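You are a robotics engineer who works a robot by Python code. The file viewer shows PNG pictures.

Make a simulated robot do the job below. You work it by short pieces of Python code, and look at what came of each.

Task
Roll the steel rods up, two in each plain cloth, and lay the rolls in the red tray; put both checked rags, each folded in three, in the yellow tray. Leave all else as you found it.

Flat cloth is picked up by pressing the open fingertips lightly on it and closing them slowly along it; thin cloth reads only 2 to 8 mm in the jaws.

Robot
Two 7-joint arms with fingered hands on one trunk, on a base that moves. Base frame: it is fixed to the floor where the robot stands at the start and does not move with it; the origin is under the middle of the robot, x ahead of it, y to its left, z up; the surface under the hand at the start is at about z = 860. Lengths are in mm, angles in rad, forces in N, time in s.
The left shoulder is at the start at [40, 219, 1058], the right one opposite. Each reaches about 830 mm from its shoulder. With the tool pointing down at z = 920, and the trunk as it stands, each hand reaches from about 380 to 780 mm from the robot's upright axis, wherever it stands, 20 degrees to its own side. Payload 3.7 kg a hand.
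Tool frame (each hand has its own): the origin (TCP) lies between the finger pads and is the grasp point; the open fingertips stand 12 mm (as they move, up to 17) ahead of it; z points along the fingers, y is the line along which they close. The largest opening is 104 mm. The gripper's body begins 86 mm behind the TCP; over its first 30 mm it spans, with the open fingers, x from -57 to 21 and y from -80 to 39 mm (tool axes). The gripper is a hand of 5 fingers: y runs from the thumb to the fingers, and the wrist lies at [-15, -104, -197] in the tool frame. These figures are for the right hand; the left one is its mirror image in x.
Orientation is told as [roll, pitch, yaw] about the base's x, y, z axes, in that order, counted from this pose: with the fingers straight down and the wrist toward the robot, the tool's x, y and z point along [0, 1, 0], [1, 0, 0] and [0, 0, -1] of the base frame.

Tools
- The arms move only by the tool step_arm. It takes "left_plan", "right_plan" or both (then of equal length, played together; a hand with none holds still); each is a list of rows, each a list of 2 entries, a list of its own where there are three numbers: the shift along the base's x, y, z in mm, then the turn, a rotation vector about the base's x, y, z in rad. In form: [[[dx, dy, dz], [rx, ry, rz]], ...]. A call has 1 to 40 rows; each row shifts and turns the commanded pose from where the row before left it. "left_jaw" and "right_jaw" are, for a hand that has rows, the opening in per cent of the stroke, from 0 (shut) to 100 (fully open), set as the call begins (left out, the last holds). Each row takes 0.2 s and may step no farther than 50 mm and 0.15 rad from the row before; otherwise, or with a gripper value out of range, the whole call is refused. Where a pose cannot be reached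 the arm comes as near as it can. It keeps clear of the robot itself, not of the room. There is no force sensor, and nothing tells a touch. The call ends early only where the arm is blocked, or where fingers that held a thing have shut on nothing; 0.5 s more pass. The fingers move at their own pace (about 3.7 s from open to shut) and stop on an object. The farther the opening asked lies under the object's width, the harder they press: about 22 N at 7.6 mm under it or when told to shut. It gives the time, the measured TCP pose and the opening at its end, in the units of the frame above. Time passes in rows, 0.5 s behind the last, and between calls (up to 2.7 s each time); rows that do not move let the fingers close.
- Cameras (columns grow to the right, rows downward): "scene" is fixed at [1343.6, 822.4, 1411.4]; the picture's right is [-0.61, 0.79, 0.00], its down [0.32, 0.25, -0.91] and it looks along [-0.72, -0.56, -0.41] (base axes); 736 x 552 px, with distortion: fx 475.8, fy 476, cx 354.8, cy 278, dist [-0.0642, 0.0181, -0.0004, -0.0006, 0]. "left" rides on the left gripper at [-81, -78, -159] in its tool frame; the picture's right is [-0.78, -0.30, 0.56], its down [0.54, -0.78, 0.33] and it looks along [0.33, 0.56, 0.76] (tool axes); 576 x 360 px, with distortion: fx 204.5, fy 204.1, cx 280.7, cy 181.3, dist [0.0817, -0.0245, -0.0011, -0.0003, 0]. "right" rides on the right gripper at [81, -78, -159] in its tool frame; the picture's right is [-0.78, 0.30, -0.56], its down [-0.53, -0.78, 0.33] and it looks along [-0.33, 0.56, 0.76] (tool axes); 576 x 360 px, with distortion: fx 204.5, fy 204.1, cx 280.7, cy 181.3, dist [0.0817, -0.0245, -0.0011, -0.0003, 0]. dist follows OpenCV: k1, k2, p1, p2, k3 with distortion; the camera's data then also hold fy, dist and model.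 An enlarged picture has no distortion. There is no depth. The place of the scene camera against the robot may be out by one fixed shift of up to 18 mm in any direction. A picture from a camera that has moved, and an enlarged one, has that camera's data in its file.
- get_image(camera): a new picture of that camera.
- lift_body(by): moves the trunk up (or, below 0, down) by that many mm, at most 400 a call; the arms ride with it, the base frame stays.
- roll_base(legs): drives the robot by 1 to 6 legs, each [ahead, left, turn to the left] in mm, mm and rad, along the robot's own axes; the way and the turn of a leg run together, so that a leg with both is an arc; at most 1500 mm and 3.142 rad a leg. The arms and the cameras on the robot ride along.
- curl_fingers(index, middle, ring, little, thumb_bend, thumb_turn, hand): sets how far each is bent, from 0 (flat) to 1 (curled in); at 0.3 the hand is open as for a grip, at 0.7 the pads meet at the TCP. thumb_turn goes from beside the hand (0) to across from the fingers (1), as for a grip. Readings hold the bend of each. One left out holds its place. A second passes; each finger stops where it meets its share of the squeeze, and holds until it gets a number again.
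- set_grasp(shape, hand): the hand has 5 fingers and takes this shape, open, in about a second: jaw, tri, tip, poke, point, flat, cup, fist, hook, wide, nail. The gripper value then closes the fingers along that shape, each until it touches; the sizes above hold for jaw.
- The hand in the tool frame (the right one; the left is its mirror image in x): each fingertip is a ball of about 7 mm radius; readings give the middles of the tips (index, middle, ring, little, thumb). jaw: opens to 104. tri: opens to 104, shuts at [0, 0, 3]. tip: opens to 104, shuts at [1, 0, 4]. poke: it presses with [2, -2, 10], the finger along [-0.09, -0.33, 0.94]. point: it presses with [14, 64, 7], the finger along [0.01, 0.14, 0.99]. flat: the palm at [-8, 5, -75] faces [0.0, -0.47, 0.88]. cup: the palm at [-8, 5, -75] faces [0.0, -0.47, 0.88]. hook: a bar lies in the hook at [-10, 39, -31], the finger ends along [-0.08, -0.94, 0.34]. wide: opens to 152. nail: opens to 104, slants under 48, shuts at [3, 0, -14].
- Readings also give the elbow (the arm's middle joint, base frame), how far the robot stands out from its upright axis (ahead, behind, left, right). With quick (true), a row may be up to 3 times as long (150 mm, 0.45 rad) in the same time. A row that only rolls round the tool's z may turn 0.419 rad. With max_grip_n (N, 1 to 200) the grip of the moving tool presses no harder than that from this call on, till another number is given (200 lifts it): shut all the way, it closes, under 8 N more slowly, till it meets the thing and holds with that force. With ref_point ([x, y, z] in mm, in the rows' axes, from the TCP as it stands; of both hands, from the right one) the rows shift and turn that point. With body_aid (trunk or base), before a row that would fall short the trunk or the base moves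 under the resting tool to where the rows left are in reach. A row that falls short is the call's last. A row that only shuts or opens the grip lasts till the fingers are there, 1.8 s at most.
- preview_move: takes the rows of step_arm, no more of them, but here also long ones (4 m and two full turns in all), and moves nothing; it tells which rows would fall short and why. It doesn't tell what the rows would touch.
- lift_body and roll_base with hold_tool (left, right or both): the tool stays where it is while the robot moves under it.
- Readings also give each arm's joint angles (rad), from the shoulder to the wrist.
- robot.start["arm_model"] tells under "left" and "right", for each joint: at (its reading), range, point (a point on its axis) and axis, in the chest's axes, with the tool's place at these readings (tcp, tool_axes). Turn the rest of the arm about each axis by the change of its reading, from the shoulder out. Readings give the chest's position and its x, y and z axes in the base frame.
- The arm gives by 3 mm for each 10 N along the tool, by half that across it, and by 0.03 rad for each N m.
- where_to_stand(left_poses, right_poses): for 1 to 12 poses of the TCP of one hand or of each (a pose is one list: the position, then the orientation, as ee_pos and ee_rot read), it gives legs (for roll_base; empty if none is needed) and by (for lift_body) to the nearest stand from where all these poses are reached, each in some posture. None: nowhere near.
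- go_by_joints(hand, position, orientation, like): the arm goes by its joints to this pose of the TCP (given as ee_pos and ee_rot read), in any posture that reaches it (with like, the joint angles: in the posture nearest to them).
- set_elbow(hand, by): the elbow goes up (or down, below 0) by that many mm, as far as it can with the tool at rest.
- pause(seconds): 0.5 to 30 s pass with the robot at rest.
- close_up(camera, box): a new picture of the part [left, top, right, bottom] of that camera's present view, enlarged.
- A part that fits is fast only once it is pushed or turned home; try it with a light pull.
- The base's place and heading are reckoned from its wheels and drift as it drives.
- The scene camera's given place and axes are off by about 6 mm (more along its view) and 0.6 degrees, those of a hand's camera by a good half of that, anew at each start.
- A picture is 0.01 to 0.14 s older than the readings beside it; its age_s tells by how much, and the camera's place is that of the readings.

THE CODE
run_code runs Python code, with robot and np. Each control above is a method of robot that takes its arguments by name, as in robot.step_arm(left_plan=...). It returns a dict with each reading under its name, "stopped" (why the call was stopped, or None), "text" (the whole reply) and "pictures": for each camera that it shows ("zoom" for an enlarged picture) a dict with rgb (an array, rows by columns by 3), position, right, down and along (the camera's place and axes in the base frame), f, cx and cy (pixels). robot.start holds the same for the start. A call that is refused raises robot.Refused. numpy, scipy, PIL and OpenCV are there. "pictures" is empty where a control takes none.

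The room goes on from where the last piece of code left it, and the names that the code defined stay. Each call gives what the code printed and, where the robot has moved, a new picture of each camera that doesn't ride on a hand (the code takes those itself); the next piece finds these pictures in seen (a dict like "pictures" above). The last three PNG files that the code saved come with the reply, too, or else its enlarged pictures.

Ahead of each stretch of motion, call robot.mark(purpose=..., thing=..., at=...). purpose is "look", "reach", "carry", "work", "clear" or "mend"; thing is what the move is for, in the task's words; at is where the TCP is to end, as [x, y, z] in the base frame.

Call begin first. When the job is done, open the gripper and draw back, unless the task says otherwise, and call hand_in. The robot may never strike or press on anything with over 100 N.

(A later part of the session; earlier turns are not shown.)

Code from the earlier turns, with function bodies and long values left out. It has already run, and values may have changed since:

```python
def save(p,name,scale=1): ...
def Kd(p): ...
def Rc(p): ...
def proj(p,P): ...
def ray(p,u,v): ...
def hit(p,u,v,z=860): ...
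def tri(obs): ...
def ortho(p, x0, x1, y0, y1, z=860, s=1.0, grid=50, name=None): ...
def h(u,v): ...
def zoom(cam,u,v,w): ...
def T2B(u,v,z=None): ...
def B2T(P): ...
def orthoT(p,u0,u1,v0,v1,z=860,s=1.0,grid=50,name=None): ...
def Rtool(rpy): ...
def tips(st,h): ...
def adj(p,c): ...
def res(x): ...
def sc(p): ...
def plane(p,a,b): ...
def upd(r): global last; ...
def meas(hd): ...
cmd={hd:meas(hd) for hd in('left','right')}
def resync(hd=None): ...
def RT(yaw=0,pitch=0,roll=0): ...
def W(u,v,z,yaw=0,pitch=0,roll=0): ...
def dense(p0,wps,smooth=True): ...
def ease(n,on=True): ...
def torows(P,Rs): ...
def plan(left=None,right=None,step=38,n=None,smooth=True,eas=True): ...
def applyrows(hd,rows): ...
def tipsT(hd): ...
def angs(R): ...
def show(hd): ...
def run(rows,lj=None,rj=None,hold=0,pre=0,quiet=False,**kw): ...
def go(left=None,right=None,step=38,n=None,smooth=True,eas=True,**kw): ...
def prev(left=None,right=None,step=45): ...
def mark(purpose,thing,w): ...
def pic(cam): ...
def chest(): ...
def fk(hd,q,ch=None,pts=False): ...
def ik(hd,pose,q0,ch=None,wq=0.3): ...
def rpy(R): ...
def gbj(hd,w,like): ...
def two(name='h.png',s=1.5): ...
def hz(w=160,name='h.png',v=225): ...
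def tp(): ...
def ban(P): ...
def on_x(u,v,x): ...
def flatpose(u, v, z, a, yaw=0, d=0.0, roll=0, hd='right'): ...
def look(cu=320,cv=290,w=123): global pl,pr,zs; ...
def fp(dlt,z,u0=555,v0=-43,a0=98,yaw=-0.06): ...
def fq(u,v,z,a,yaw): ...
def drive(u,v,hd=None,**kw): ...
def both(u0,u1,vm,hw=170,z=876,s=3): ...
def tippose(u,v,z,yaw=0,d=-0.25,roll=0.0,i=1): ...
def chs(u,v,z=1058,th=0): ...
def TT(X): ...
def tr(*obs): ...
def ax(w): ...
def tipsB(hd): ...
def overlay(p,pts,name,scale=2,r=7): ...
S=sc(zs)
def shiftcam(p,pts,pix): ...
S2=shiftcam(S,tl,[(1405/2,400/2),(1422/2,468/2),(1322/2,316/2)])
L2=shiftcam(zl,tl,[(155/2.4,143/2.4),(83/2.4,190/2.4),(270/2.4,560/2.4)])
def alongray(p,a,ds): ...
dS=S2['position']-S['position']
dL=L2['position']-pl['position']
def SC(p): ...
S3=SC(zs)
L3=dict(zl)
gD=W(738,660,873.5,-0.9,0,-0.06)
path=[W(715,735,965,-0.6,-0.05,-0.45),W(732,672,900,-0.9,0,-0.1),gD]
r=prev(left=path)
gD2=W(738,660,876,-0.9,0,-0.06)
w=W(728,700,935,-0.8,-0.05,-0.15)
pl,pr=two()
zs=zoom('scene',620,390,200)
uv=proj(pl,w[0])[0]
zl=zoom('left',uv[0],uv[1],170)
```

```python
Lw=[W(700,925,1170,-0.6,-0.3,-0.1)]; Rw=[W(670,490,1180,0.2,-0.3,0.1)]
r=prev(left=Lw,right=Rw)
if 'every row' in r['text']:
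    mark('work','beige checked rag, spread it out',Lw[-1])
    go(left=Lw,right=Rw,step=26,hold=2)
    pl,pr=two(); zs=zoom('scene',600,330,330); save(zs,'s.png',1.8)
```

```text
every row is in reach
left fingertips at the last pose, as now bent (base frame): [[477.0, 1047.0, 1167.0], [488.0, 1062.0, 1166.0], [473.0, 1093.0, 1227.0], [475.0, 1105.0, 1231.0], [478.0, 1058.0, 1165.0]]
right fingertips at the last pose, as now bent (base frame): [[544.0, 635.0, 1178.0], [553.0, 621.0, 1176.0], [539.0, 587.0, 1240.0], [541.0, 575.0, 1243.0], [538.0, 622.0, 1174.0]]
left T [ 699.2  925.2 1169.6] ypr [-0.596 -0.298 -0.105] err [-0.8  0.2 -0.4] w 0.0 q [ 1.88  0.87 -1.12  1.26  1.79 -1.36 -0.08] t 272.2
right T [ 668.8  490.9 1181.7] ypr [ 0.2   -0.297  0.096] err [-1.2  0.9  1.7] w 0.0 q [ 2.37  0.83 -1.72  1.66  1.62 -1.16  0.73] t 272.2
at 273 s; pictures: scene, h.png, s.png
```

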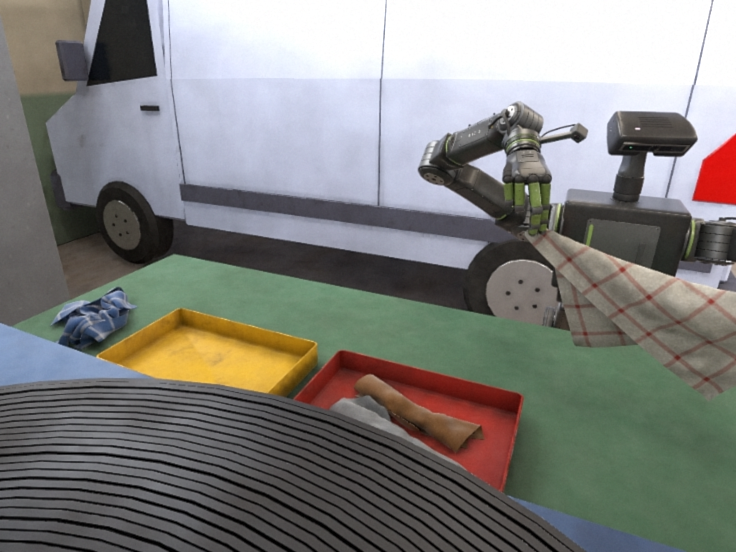

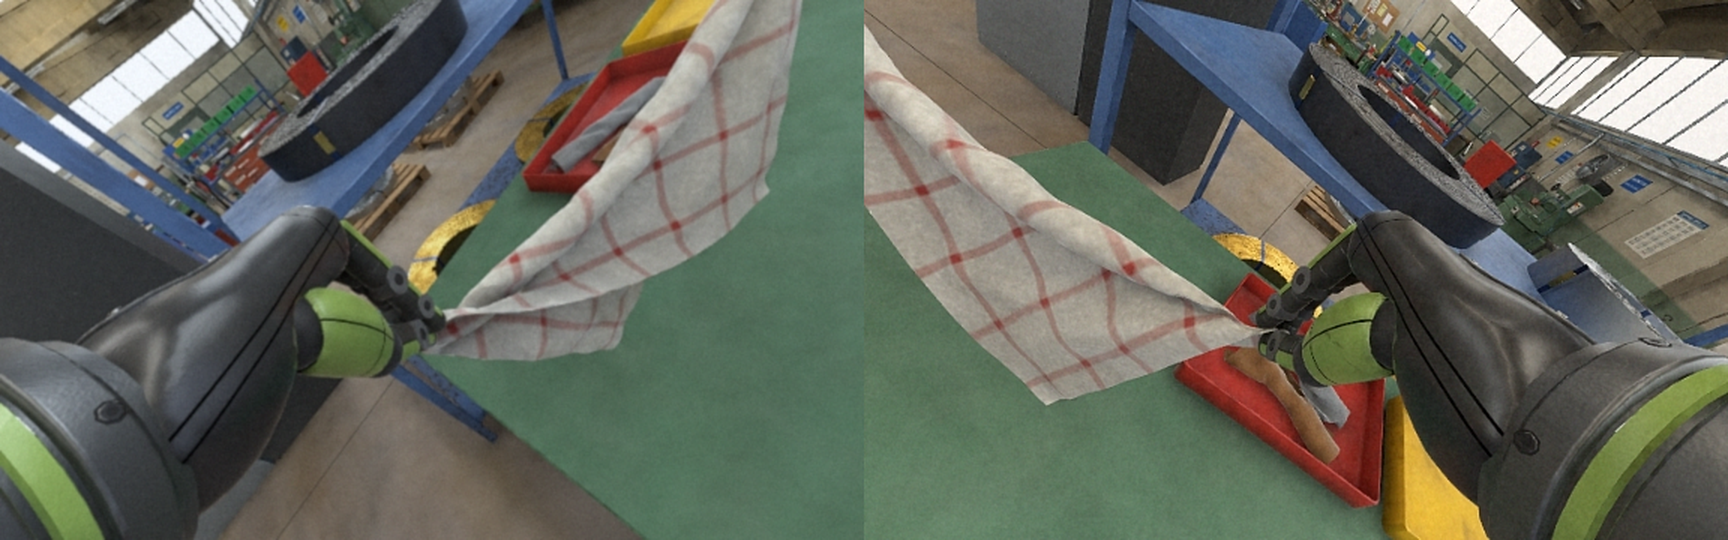

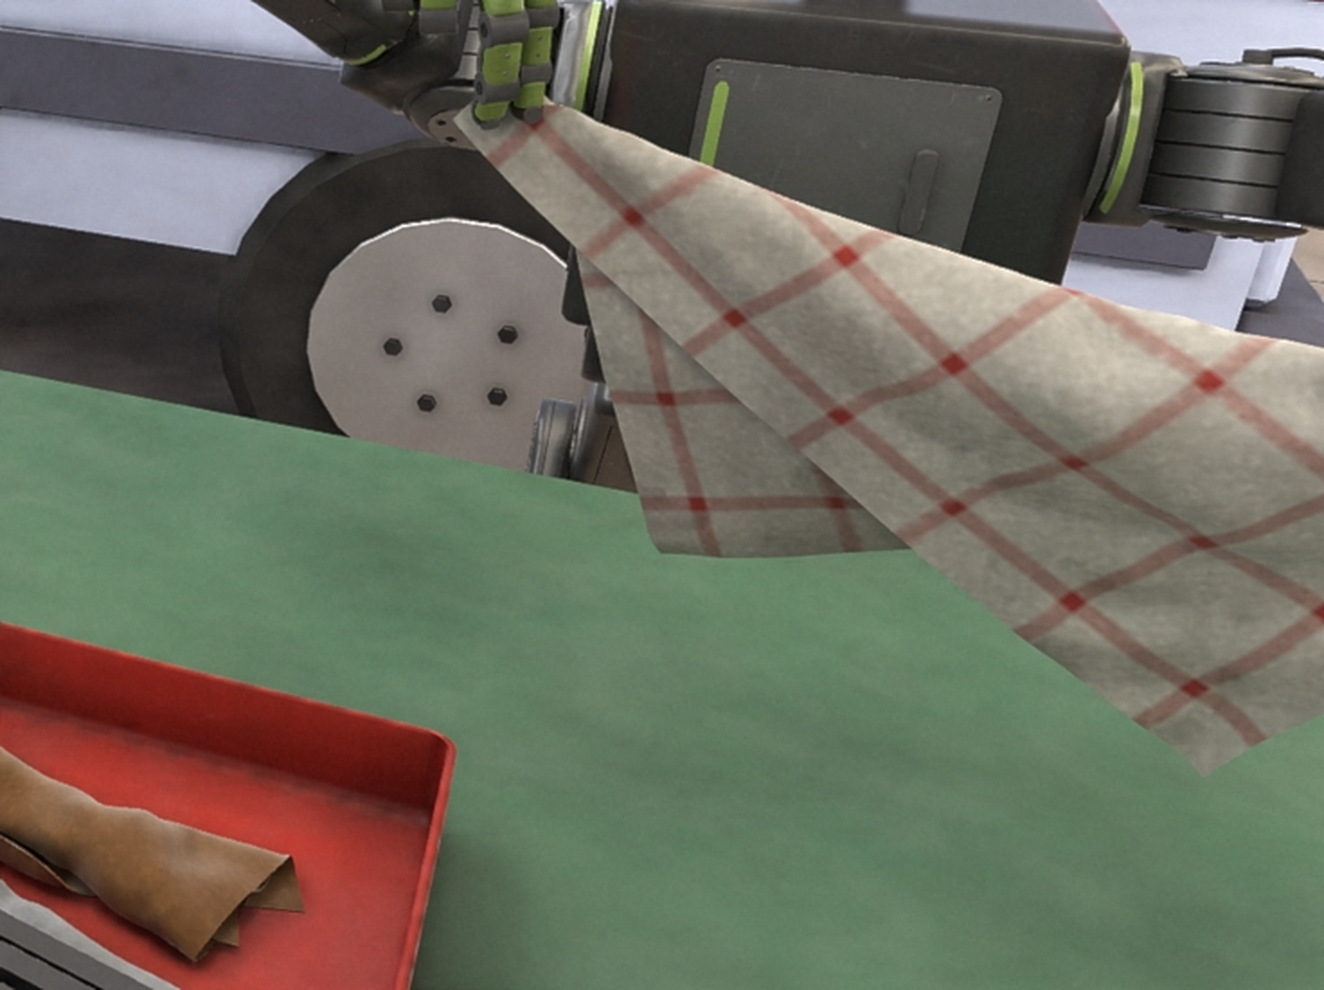

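```python
S3=SC(zs)
print(tr((S3,661/1.8,551/1.8),(pr,183/1.5,404/1.5),(pl,768/1.5,190/1.5)))
Lw=[W(730,920,1085,-0.55,-0.3,-0.1),W(850,885,965,-0.5,-0.3,-0.05),W(865,850,915,-0.5,-0.3,-0.05)]
Rw=[W(690,487,1100,0.22,-0.3,0.1),W(755,470,1020,0.3,-0.3,0.1),W(765,468,1005,0.3,-0.3,0.1)]
rows=plan(Lw,Rw,step=26)
Pl=cmd['left'][0]+np.cumsum([r[0] for r in rows['left']],0); Pr=cmd['right'][0]+np.cumsum([r[0] for r in rows['right']],0)
print(np.linalg.norm(Pl-Pr,axis=1).round()); print((Pl[:,2]).round(),Pr[:,2].round())
r=prev(left=Lw,right=Rw)
```

```text
(array([635.3, 593.9, 964.2]), array([4.3, 1.9, 5.2]))
[436. 436. 436. 435. 435. 434. 433. 433. 432. 432. 423. 411. 405.]
[1154. 1127. 1101. 1078. 1057. 1038. 1020. 1002.  983.  963.  941.  924.  915.] [1170. 1152. 1135. 1118. 1102. 1088. 1074. 1061. 1048. 1035. 1022. 1011. 1005.]
every row is in reach
left fingertips at the last pose, as now bent (base frame): [[656.0, 1010.0, 912.0], [663.0, 1027.0, 912.0], [645.0, 1052.0, 974.0], [646.0, 1064.0, 978.0], [655.0, 1020.0, 910.0]]
right fingertips at the last pose, as now bent (base frame): [[640.0, 634.0, 1004.0], [650.0, 621.0, 1002.0], [640.0, 586.0, 1066.0], [643.0, 574.0, 1069.0], [635.0, 621.0, 1000.0]]
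at 273 s; pictures: scene
```

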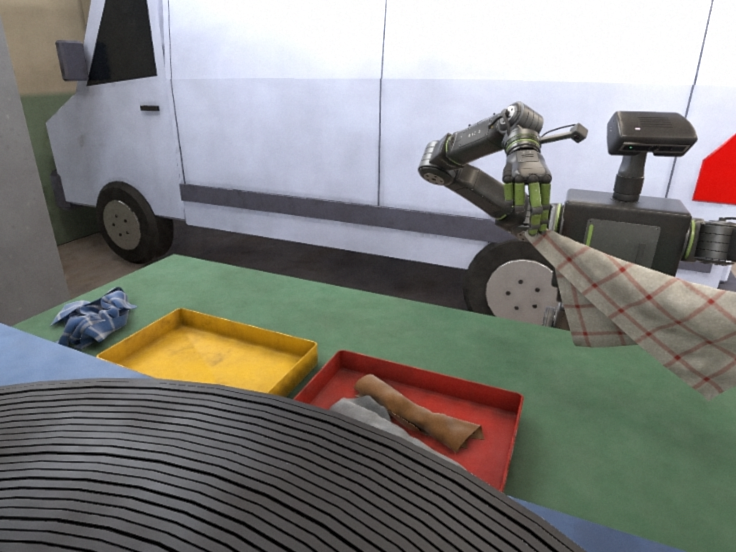

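```python
Lw=[W(745,925,1090,-0.55,-0.3,-0.1),W(850,900,1010,-0.5,-0.3,-0.05)]
Rw=[W(690,492,1085,0.22,-0.3,0.1),W(755,480,1005,0.3,-0.3,0.1)]
mark('work','beige checked rag, lay its second corner out on the table',Lw[-1])
go(left=Lw,right=Rw,step=24)
pl,pr=two(); zs=zoom('scene',610,400,250); save(zs,'s.png',1.8)
```

```text
left T [ 849.7  900.7 1010.1] ypr [-0.5   -0.304 -0.052] err [-0.3  0.7  0.1] w 0.0 q [ 1.6   0.6  -1.17  0.9   1.61 -1.   -0.27] t 275.3
right T [ 754.2  481.7 1006.8] ypr [ 0.303 -0.302  0.098] err [-0.8  1.7  1.8] w 0.0 q [ 2.01  0.87 -1.85  1.63  1.43 -0.73  0.64] t 275.3
at 276 s; pictures: scene, h.png, s.png
```

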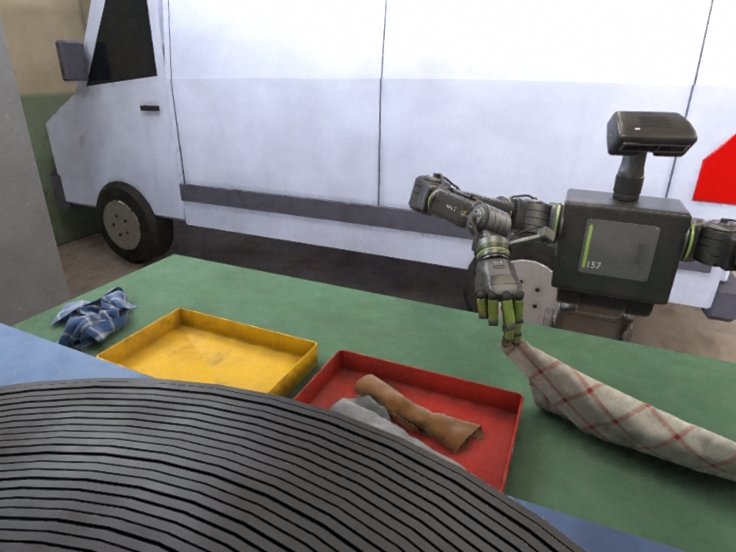

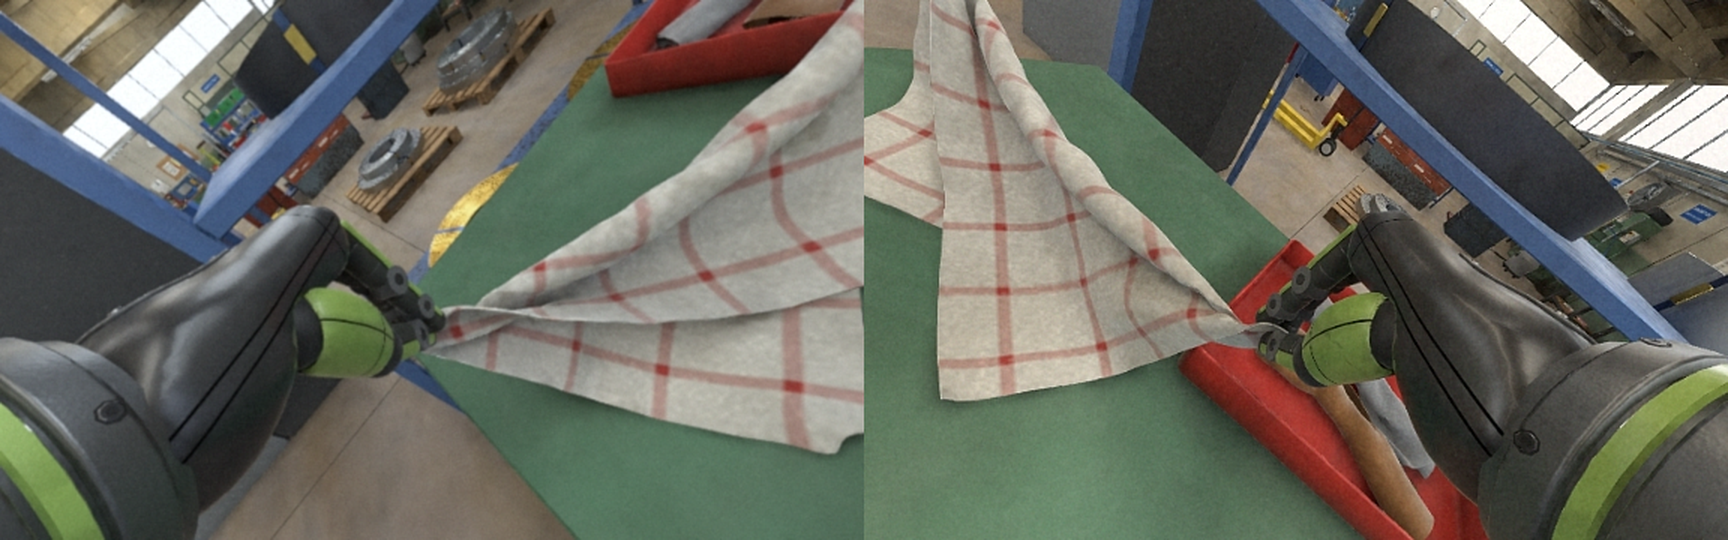

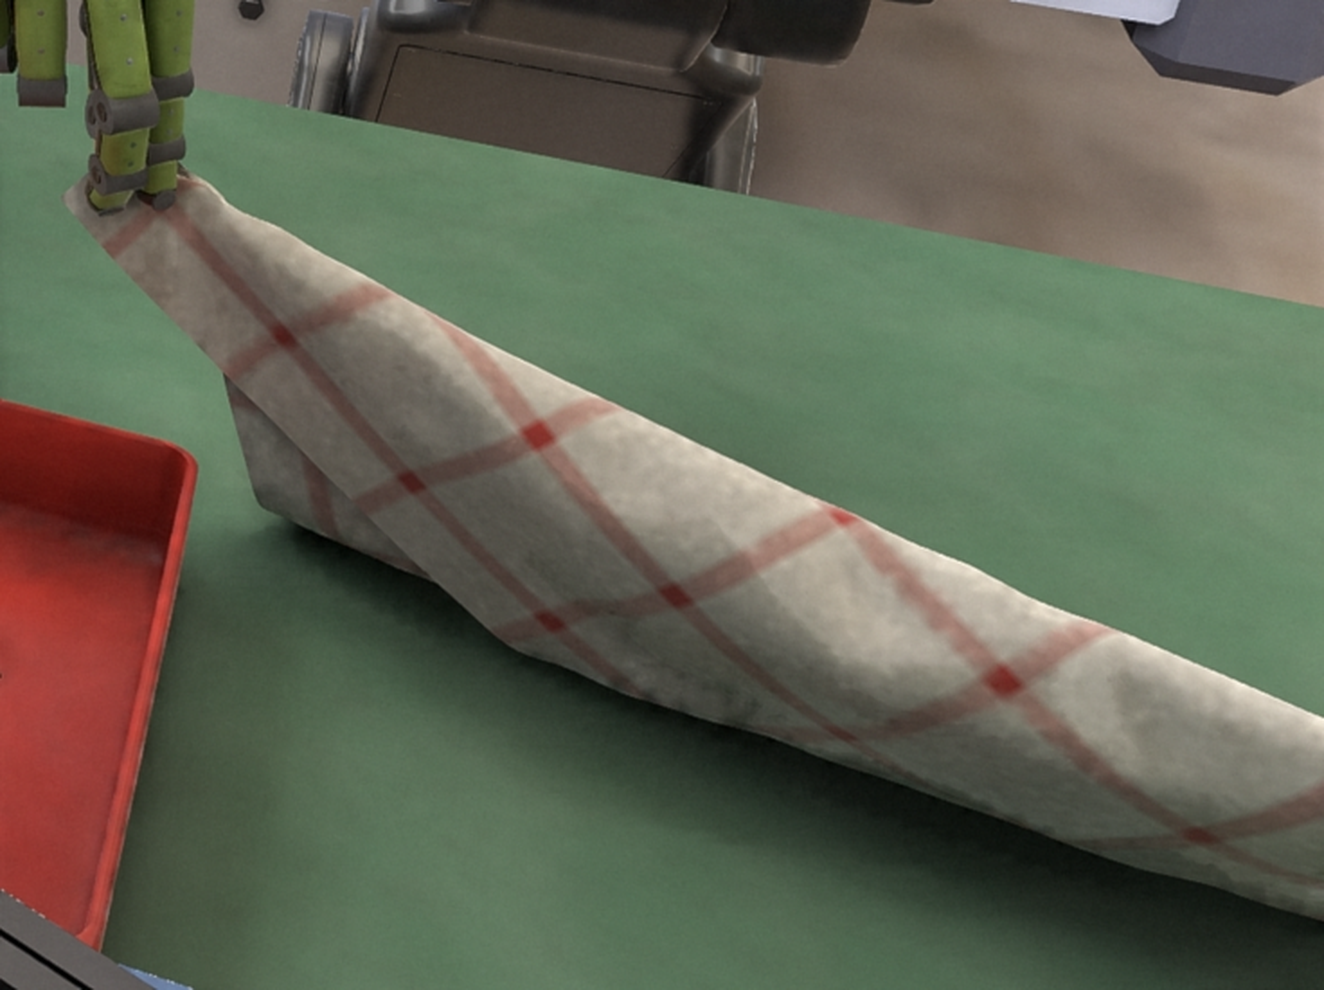

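```python
Bp=hit(pr,(940-864)/1.5,399/1.5,867); print(TT(Bp),TT(hit(pr,(1007-864)/1.5,360/1.5,867)),TT(hit(pr,(1008-864)/1.5,394/1.5,867)),TT(hit(pr,(939-864)/1.5,362/1.5,867)))
w1=W(868,870,915,-0.5,-0.3,-0.05)
mark('clear','beige checked rag, bottom corner',w1)
go(left=[w1],step=28)
w2=W(835,850,960,-0.45,-0.25,-0.05)
bu,bv,_=TT(Bp)
w3=W(bu+20,bv+95,965,-0.3,-0.05,-0.15)
r=prev(left=[w2,w3])
if 'every row' in r['text']:
    mark('reach','beige checked rag, second corner',w3)
    go(left=[w2,w3],lj=40,pre=2,step=34)
    pl,pr=two()
    uv=proj(pr,Bp)[0]; zr=zoom('right',uv[0]+20,uv[1]-20,130); save(zr,'zr.png',2)
    uv=proj(pl,Bp)[0]; zl=zoom('left',uv[0],uv[1]-20,170); save(zl,'zl.png',2)
```

```text
[661.5 608.2 867. ] [696.3 607.4 867. ] [682.9 587.  867. ] [673.9 629.3 867. ]
left T [867.7 870.4 915. ] ypr [-0.5   -0.304 -0.054] err [-0.3  0.4  0. ] w 0.0 q [ 1.45  0.54 -1.21  0.88  1.59 -0.82 -0.29] t 277.2
every row is in reach
left fingertips at the last pose, as now bent (base frame): [[510.0, 826.0, 963.0], [513.0, 845.0, 961.0], [508.0, 870.0, 1025.0], [507.0, 883.0, 1028.0], [508.0, 836.0, 962.0]]
left T [681.3 703.9 964.9] ypr [-0.294 -0.047 -0.15 ] err [-0.2  0.7 -0.1] w 40.9 q [ 1.68  0.55 -1.41  1.71  1.24 -1.23  0.96] t 280.8
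at 281 s; pictures: scene, h.png, zr.png, zl.png
```

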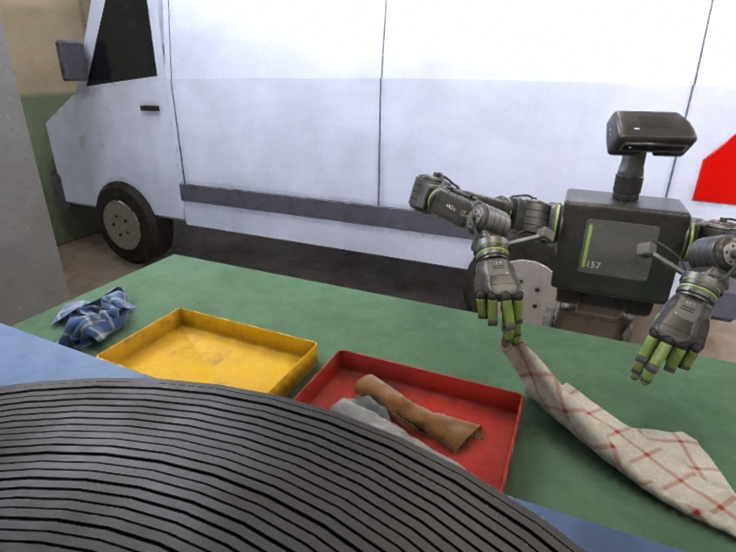

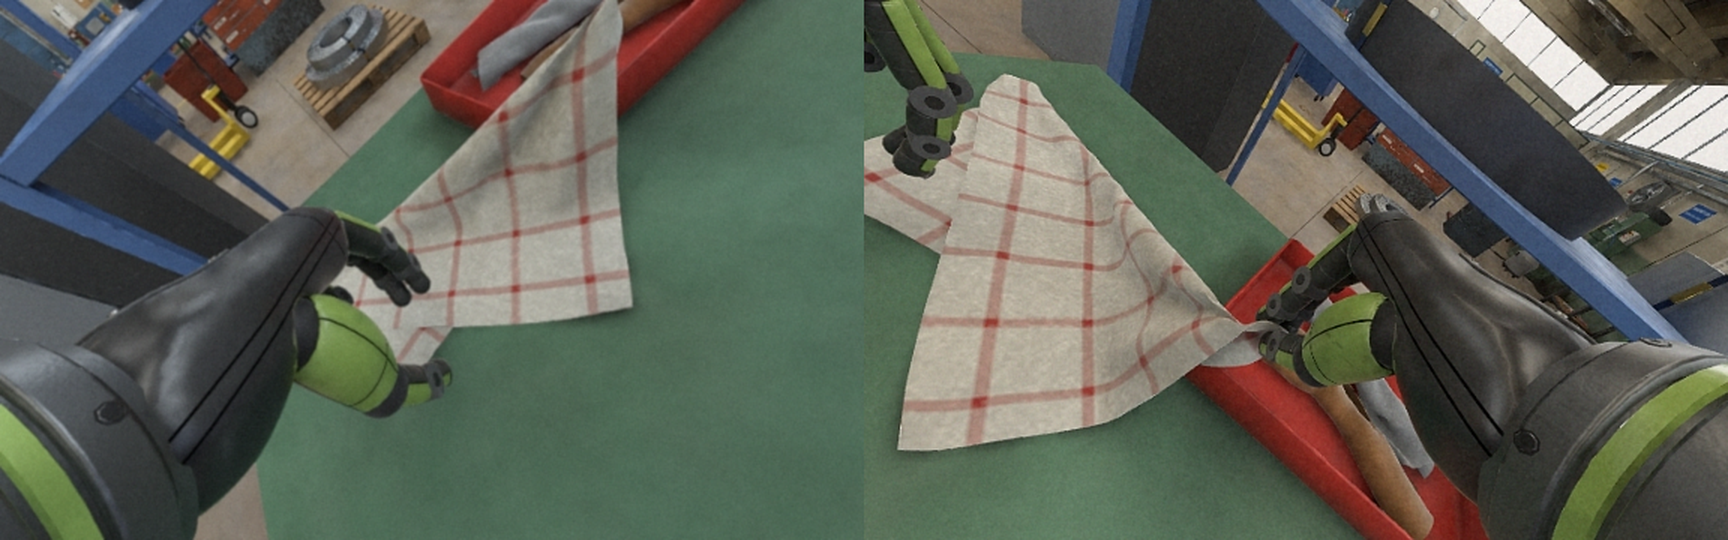

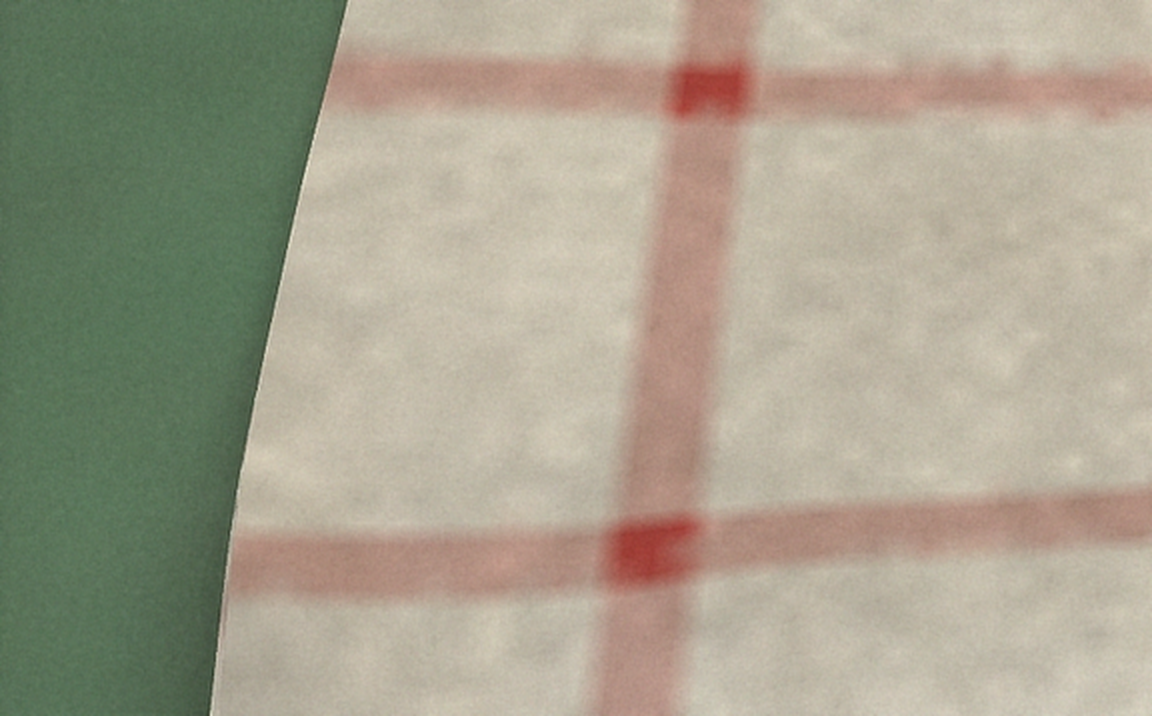

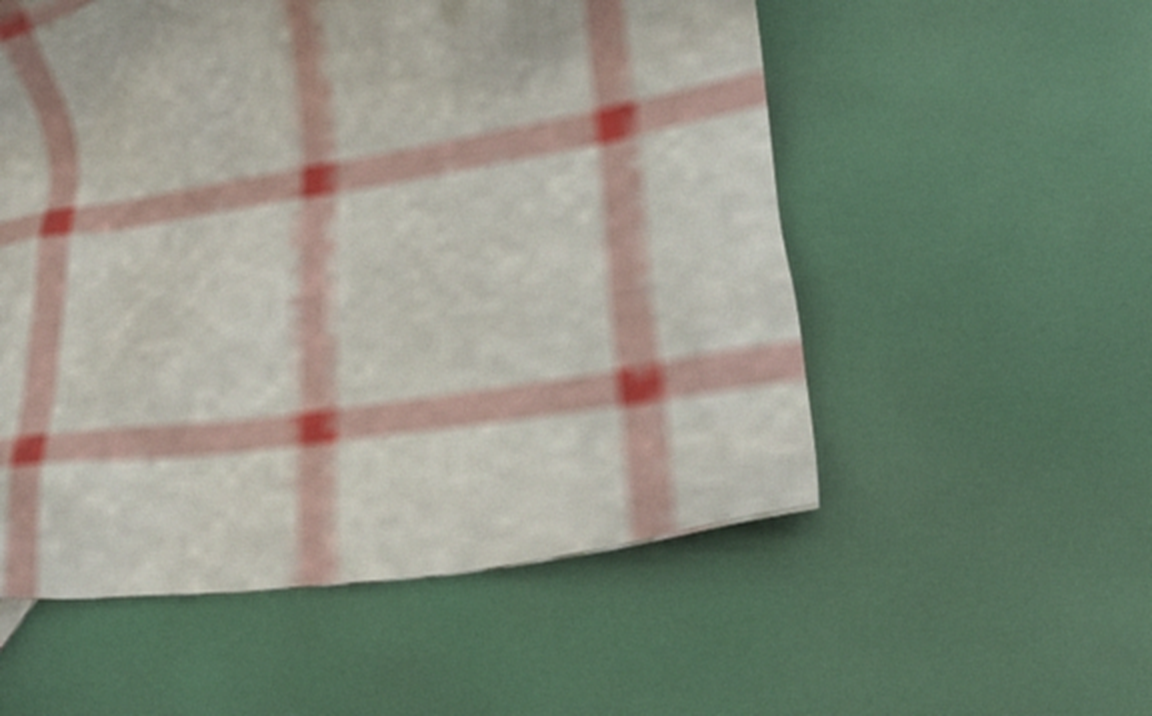

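```python
zr=zoom('right',60,265,110); save(zr,'zr.png',2)
P={'B':(819,508),'x51':(640,385),'x52':(317,427),'x53':(28,450),'x41':(615,122),'x42':(317,180),'hem5':(803,360),'side1':(653,538),'side2':(316,585)}
for n,a in P.items(): print(n,TT(hit(zl,a[0]/2,a[1]/2,867)))
for n,b in {'B':(898,450),'x51':(980,402),'x52':(991,323),'x53':(1002,256),'x41':(1089,392),'x42':(1088,323)}.items():
    a=P[n]; print(n,tr((zl,a[0]/2,a[1]/2),(pr,(b[0]-864)/1.5,b[1]/1.5)),TT(hit(pr,(b[0]-864)/1.5,b[1]/1.5,867)))
print(TT(pl['position']),TT(pr['position']))
```

```text
B [635.5 586.7 867. ]
x51 [670.6 587.2 867. ]
x52 [707.4 632.4 867. ]
x53 [749.9 678.8 867. ]
x41 [713.  546.1 867. ]
x42 [750.9 591.4 867. ]
hem5 [654.8 566.7 867. ]
side1 [649.4 608.1 867. ]
side2 [683.4 655.3 867. ]
B (array([634.5, 590.9, 878.9]), array([1.4, 1.4])) [636.8 595.1 867. ]
x51 (array([669.6, 589.6, 873.7]), array([1.2, 1.2])) [672.1 592.  867. ]
x52 (array([705.3, 633.4, 872.4]), array([0.4, 0.4])) [707.6 636.1 867. ]
x53 (array([744.2, 678.7, 875.4]), array([0.3, 0.3])) [747.9 684.  867. ]
x41 (array([709.1, 550.6, 876.1]), array([0.5, 0.5])) [712.8 552.3 867. ]
x42 (array([745.2, 594.4, 876.4]), array([0.2, 0.2])) [750.  597.6 867. ]
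[ 583.   675.3 1130.2] [ 617.   506.5 1141. ]
at 281 s; pictures: zr.png
```

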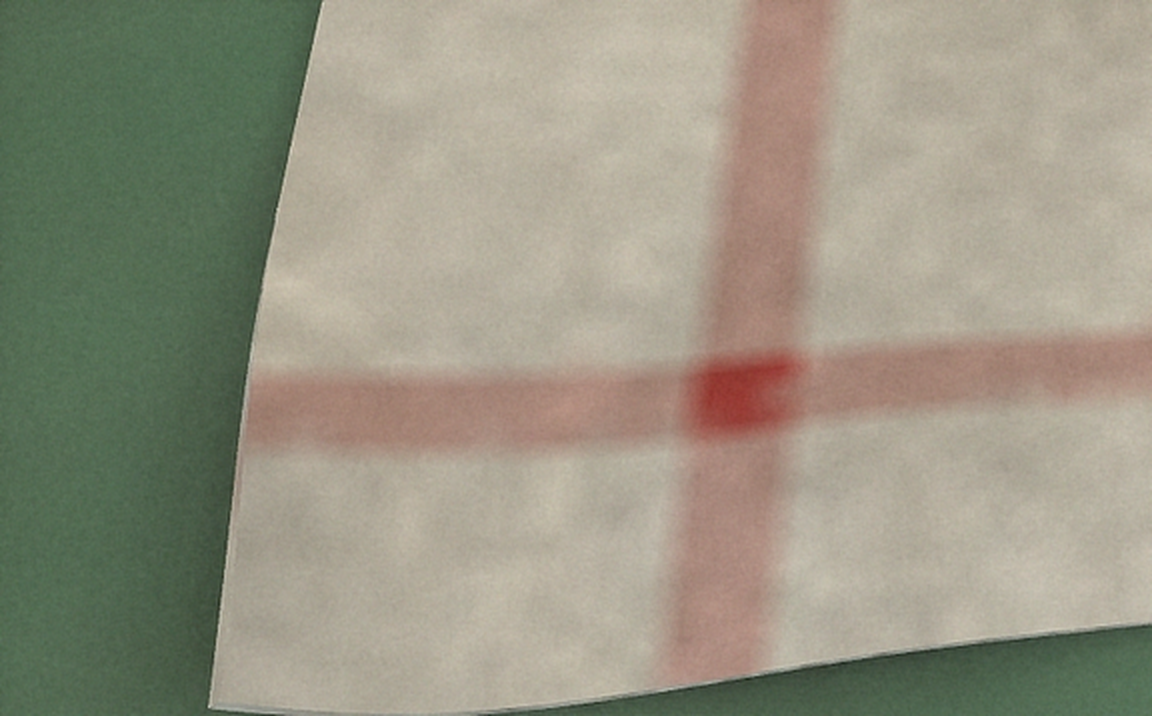

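```python
gB=W(674,587,876,-0.08,0,-0.05)
path=[W(674,605,915,-0.1,0,-0.08),gB]
r=prev(left=path)
if 'every row' in r['text']:
    mark('reach','beige checked rag, second corner',gB)
    go(left=path,step=28,max_grip_n=10); tp()
    uv=proj(pic('left'),gB[0])[0]; zl=zoom('left',uv[0],uv[1],170); save(zl,'zl.png',2)
    pl,pr=two()
```

```text
every row is in reach
left fingertips at the last pose, as now bent (base frame): [[559.0, 716.0, 872.0], [556.0, 733.0, 872.0], [519.0, 747.0, 931.0], [516.0, 758.0, 936.0], [501.0, 716.0, 873.0]]
left T [673.7 586.5 877.4] ypr [-0.076  0.002 -0.051] err [-0.3 -0.5  1.4] w 40.9 q [ 1.62  0.12 -1.57  1.5   1.   -1.37  1.38] t 282.6
left [[700.7, 576.3, 873.6], [701.9, 593.8, 872.3], [645.6, 589.0, 874.5]] [0.54, 0.54, 0.95, 0.96, 0.55, 1.0]
right [[752.9, 490.9, 1003.7], [759.7, 475.2, 1000.9], [745.5, 478.3, 999.9]] [0.7, 0.71, 1.0, 1.0, 0.7, 1.0]
at 283 s; pictures: scene, zl.png, h.png
```

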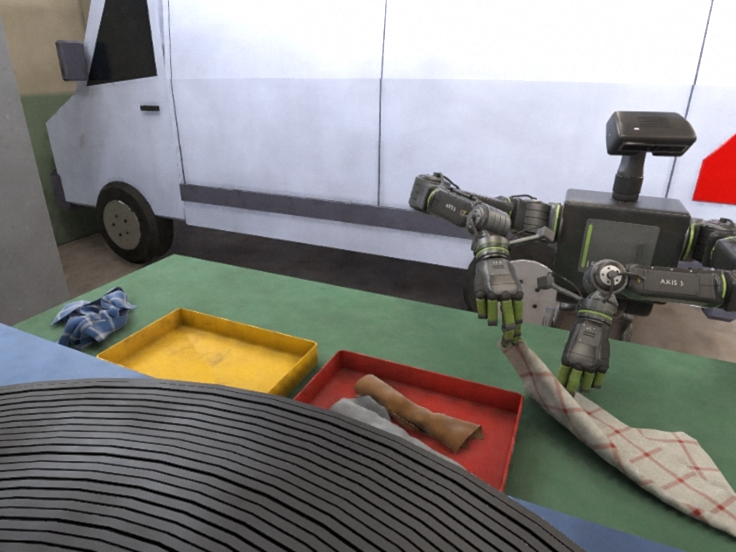

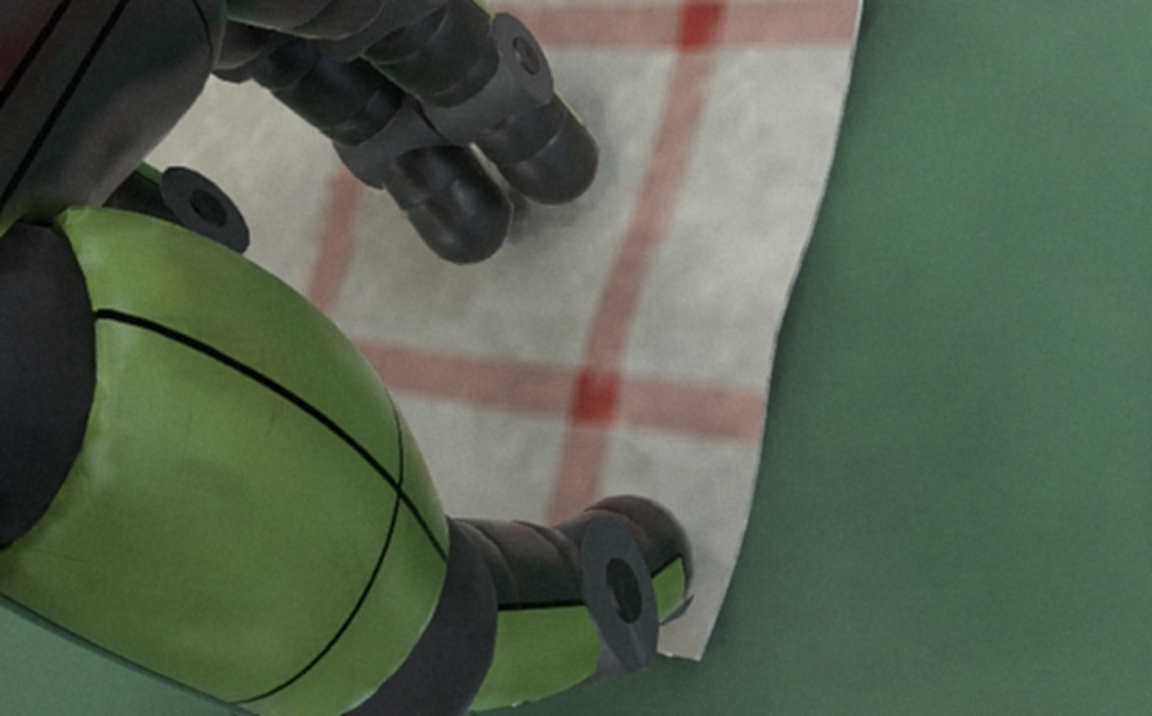

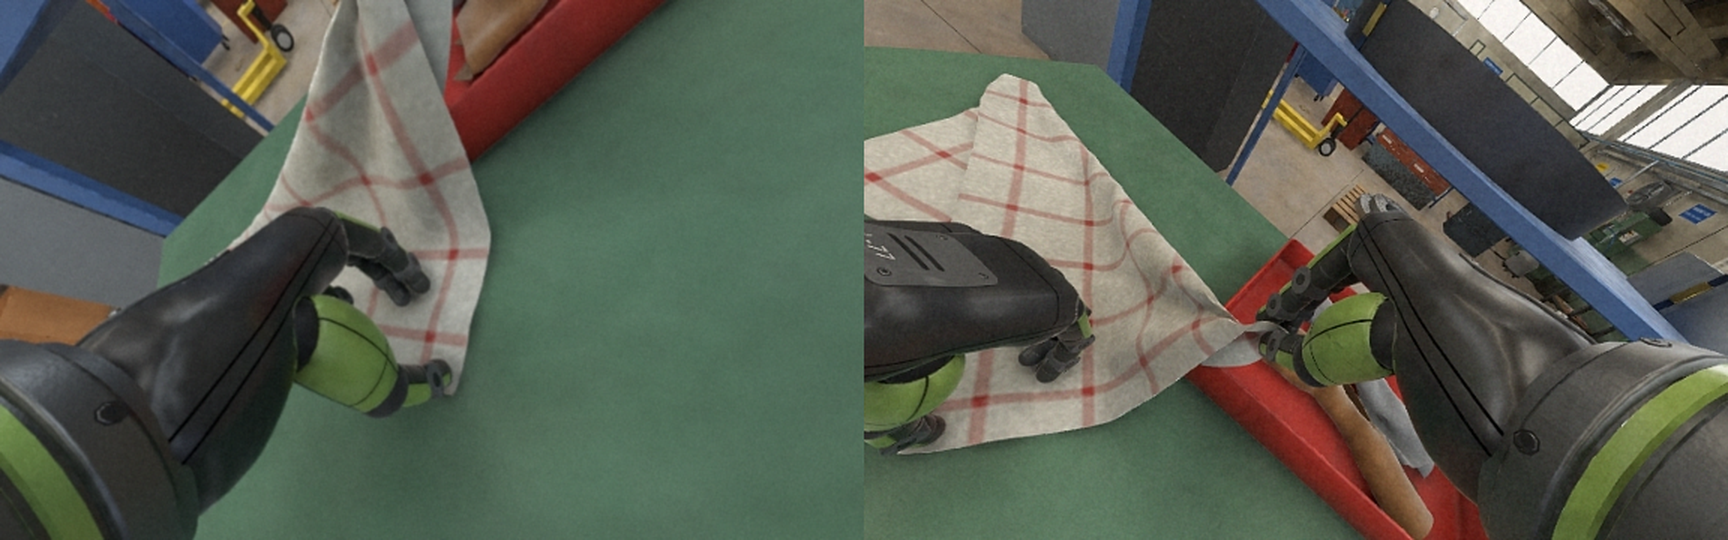

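```python
gB2=W(673,587,875.3,-0.08,-0.025,0.0)
go(left=[gB2],n=1,lj=0,hold=8,max_grip_n=10); tp()
uv=proj(pic('right'),gB[0])[0]; zr=zoom('right',uv[0],uv[1],110); save(zr,'zr.png',2)
w=W(685,625,935,-0.08,-0.1,-0.05)
mark('carry','beige checked rag',w)
go(left=[w],step=20); tp()
uv=proj(pic('left'),w[0])[0]; zl=zoom('left',uv[0],uv[1],170); save(zl,'zl.png',2)
uv=proj(SC(pic('scene')),w[0])[0]; zs=zoom('scene',uv[0],uv[1],123); save(zs,'s.png',1.5)
```

```text
left T [672.2 587.1 877.8] ypr [-0.078 -0.024 -0.003] err [-0.8  0.1  2.5] w 0.0 q [ 1.63  0.1  -1.6   1.5   0.97 -1.4   1.39] t 284.8
left [[677.1, 577.9, 873.2], [678.0, 596.2, 872.6], [662.4, 588.2, 873.7]] [0.68, 0.7, 0.97, 0.98, 0.7, 1.0]
right [[752.7, 490.6, 1003.8], [759.5, 475.0, 1001.0], [745.4, 478.1, 1000.0]] [0.7, 0.71, 1.0, 1.0, 0.7, 1.0]
left T [685.  625.8 934.9] ypr [-0.079 -0.096 -0.052] err [ 0.   0.8 -0.1] w 0.0 q [ 1.7   0.24 -1.53  1.62  1.   -1.39  1.35] t 286.8
left [[690.2, 616.3, 931.1], [691.2, 634.7, 929.6], [675.5, 626.8, 930.0]] [0.68, 0.7, 1.0, 1.0, 0.7, 1.0]
right [[752.9, 490.7, 1003.7], [759.6, 475.0, 1000.9], [745.5, 478.1, 999.9]] [0.7, 0.71, 1.0, 1.0, 0.7, 1.0]
at 287 s; pictures: scene, zr.png, zl.png, s.png
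```

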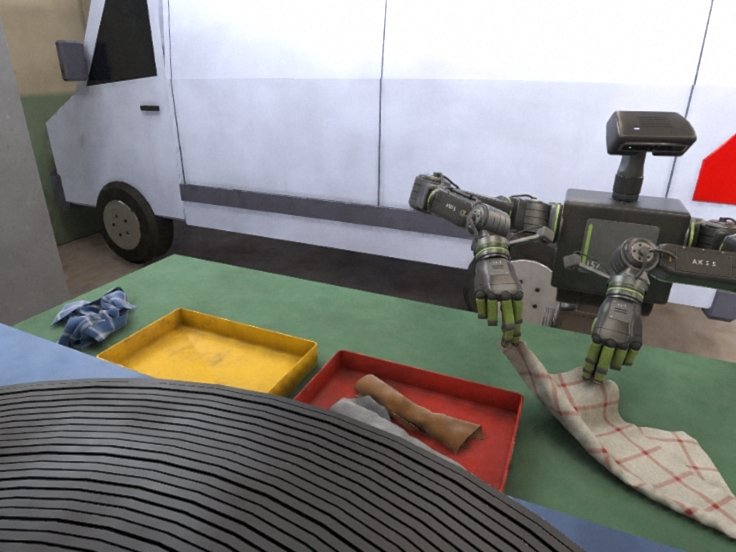

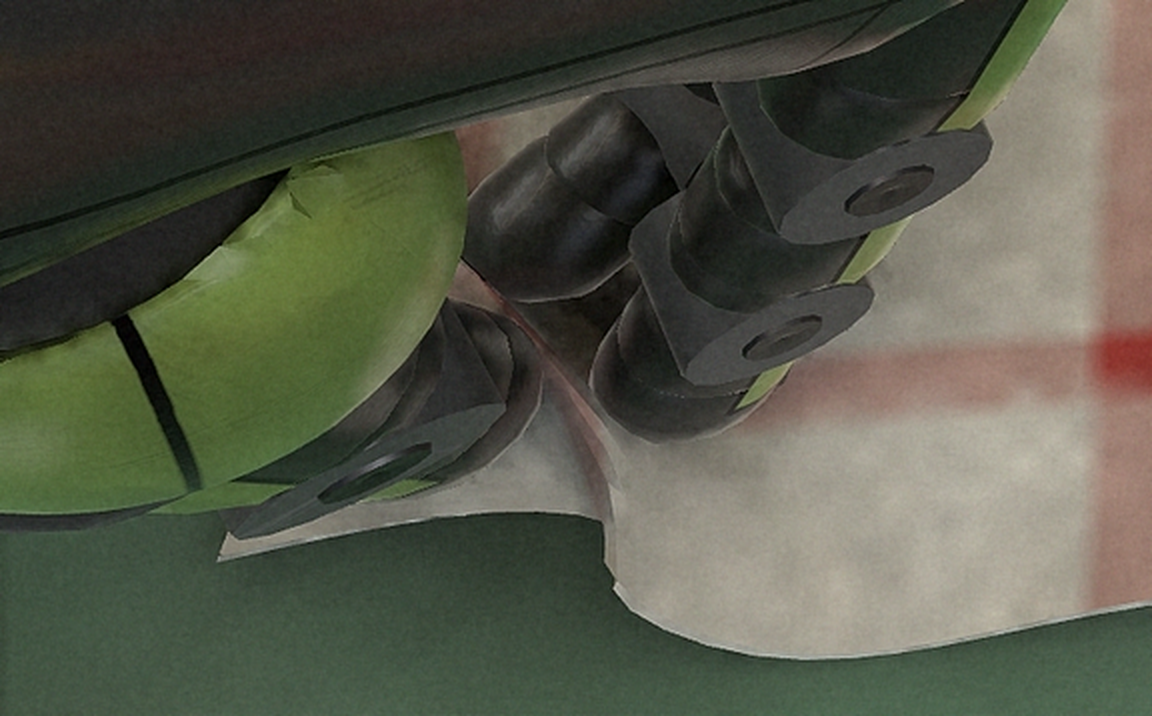

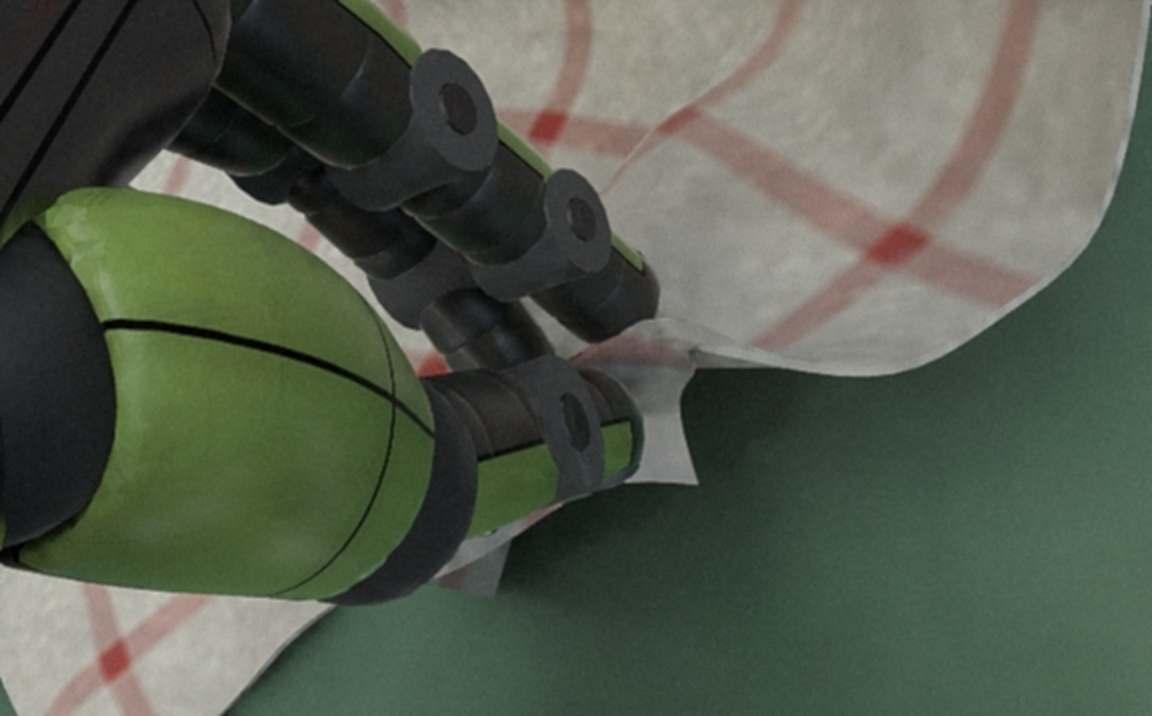

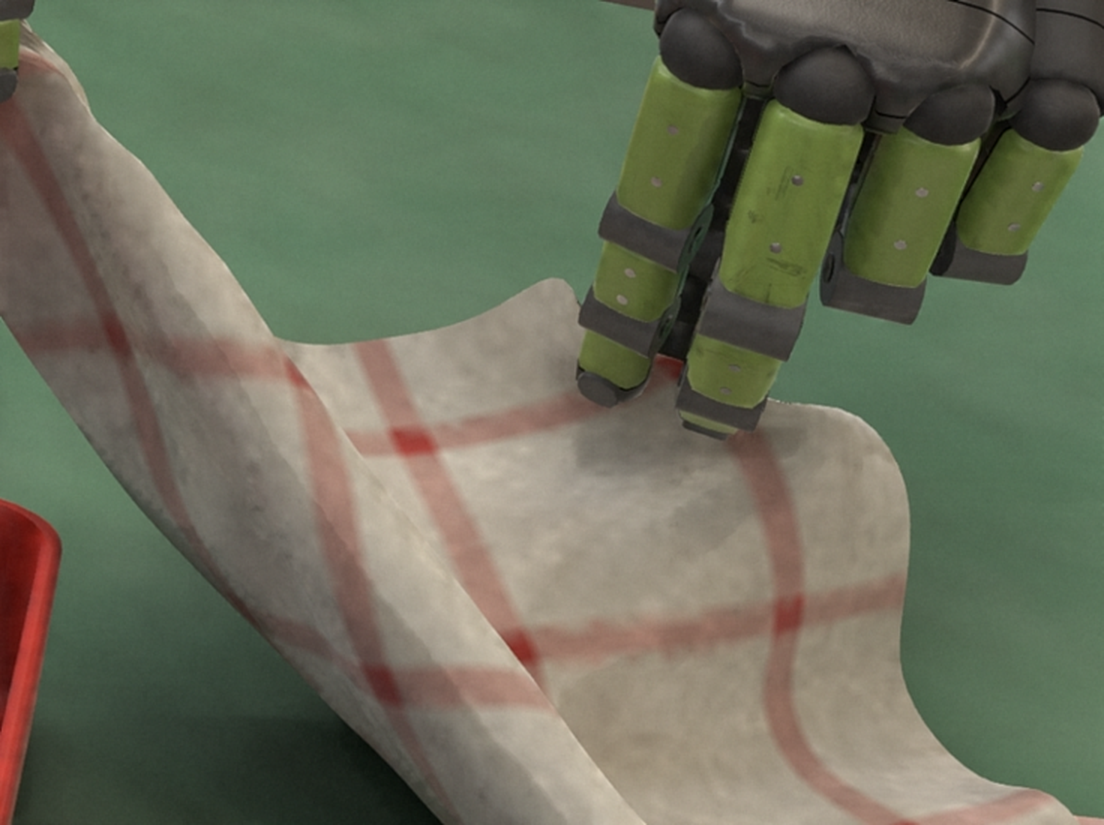

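```python
Lw=[W(695,715,1080,-0.15,-0.35,-0.08),W(700,779,1305,-0.15,-0.85,-0.1)]
Rw=[W(725,510,1110,0.2,-0.45,0.1),W(700,557,1305,0.15,-0.85,0.1)]
def seps(Lw,Rw,**k):
    rows=plan(Lw,Rw,**k)
    Pl=cmd['left'][0]+np.cumsum([r[0] for r in rows['left']],0); Pr=cmd['right'][0]+np.cumsum([r[0] for r in rows['right']],0)
    return np.linalg.norm(Pl-Pr,axis=1).round()
print(seps(Lw,Rw,step=28))
r=prev(left=Lw,right=Rw)
if 'every row' in r['text'] and seps(Lw,Rw,step=28).max()<226:
    mark('carry','beige checked rag',Lw[-1])
    go(left=Lw,right=Rw,step=28,hold=2)
    pl,pr=two(); zs=zoom('scene',620,300,400); save(zs,'s.png',1.8)
```

```text
[179. 185. 191. 197. 202. 207. 210. 213. 216. 219. 221. 222. 223. 222. 222.]
every row is in reach
left fingertips at the last pose, as now bent (base frame): [[521.0, 905.0, 1306.0], [521.0, 924.0, 1305.0], [461.0, 942.0, 1343.0], [457.0, 954.0, 1345.0], [510.0, 914.0, 1295.0]]
right fingertips at the last pose, as now bent (base frame): [[560.0, 708.0, 1306.0], [569.0, 693.0, 1305.0], [526.0, 650.0, 1345.0], [526.0, 637.0, 1346.0], [557.0, 696.0, 1296.0]]
left T [ 700.1  780.4 1305.2] ypr [-0.149 -0.848 -0.099] err [0.1 1.4 0.2] w 0.0 q [ 2.09  0.68 -1.23  1.69  0.94 -1.15  0.97] t 291.1
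right T [ 700.1  557.8 1306.2] ypr [ 0.149 -0.85   0.099] err [0.1 0.8 1.2] w 0.0 q [ 2.41  0.7  -1.68  1.7   1.07 -0.94  1.15] t 291.1
at 292 s; pictures: scene, h.png, s.png
```

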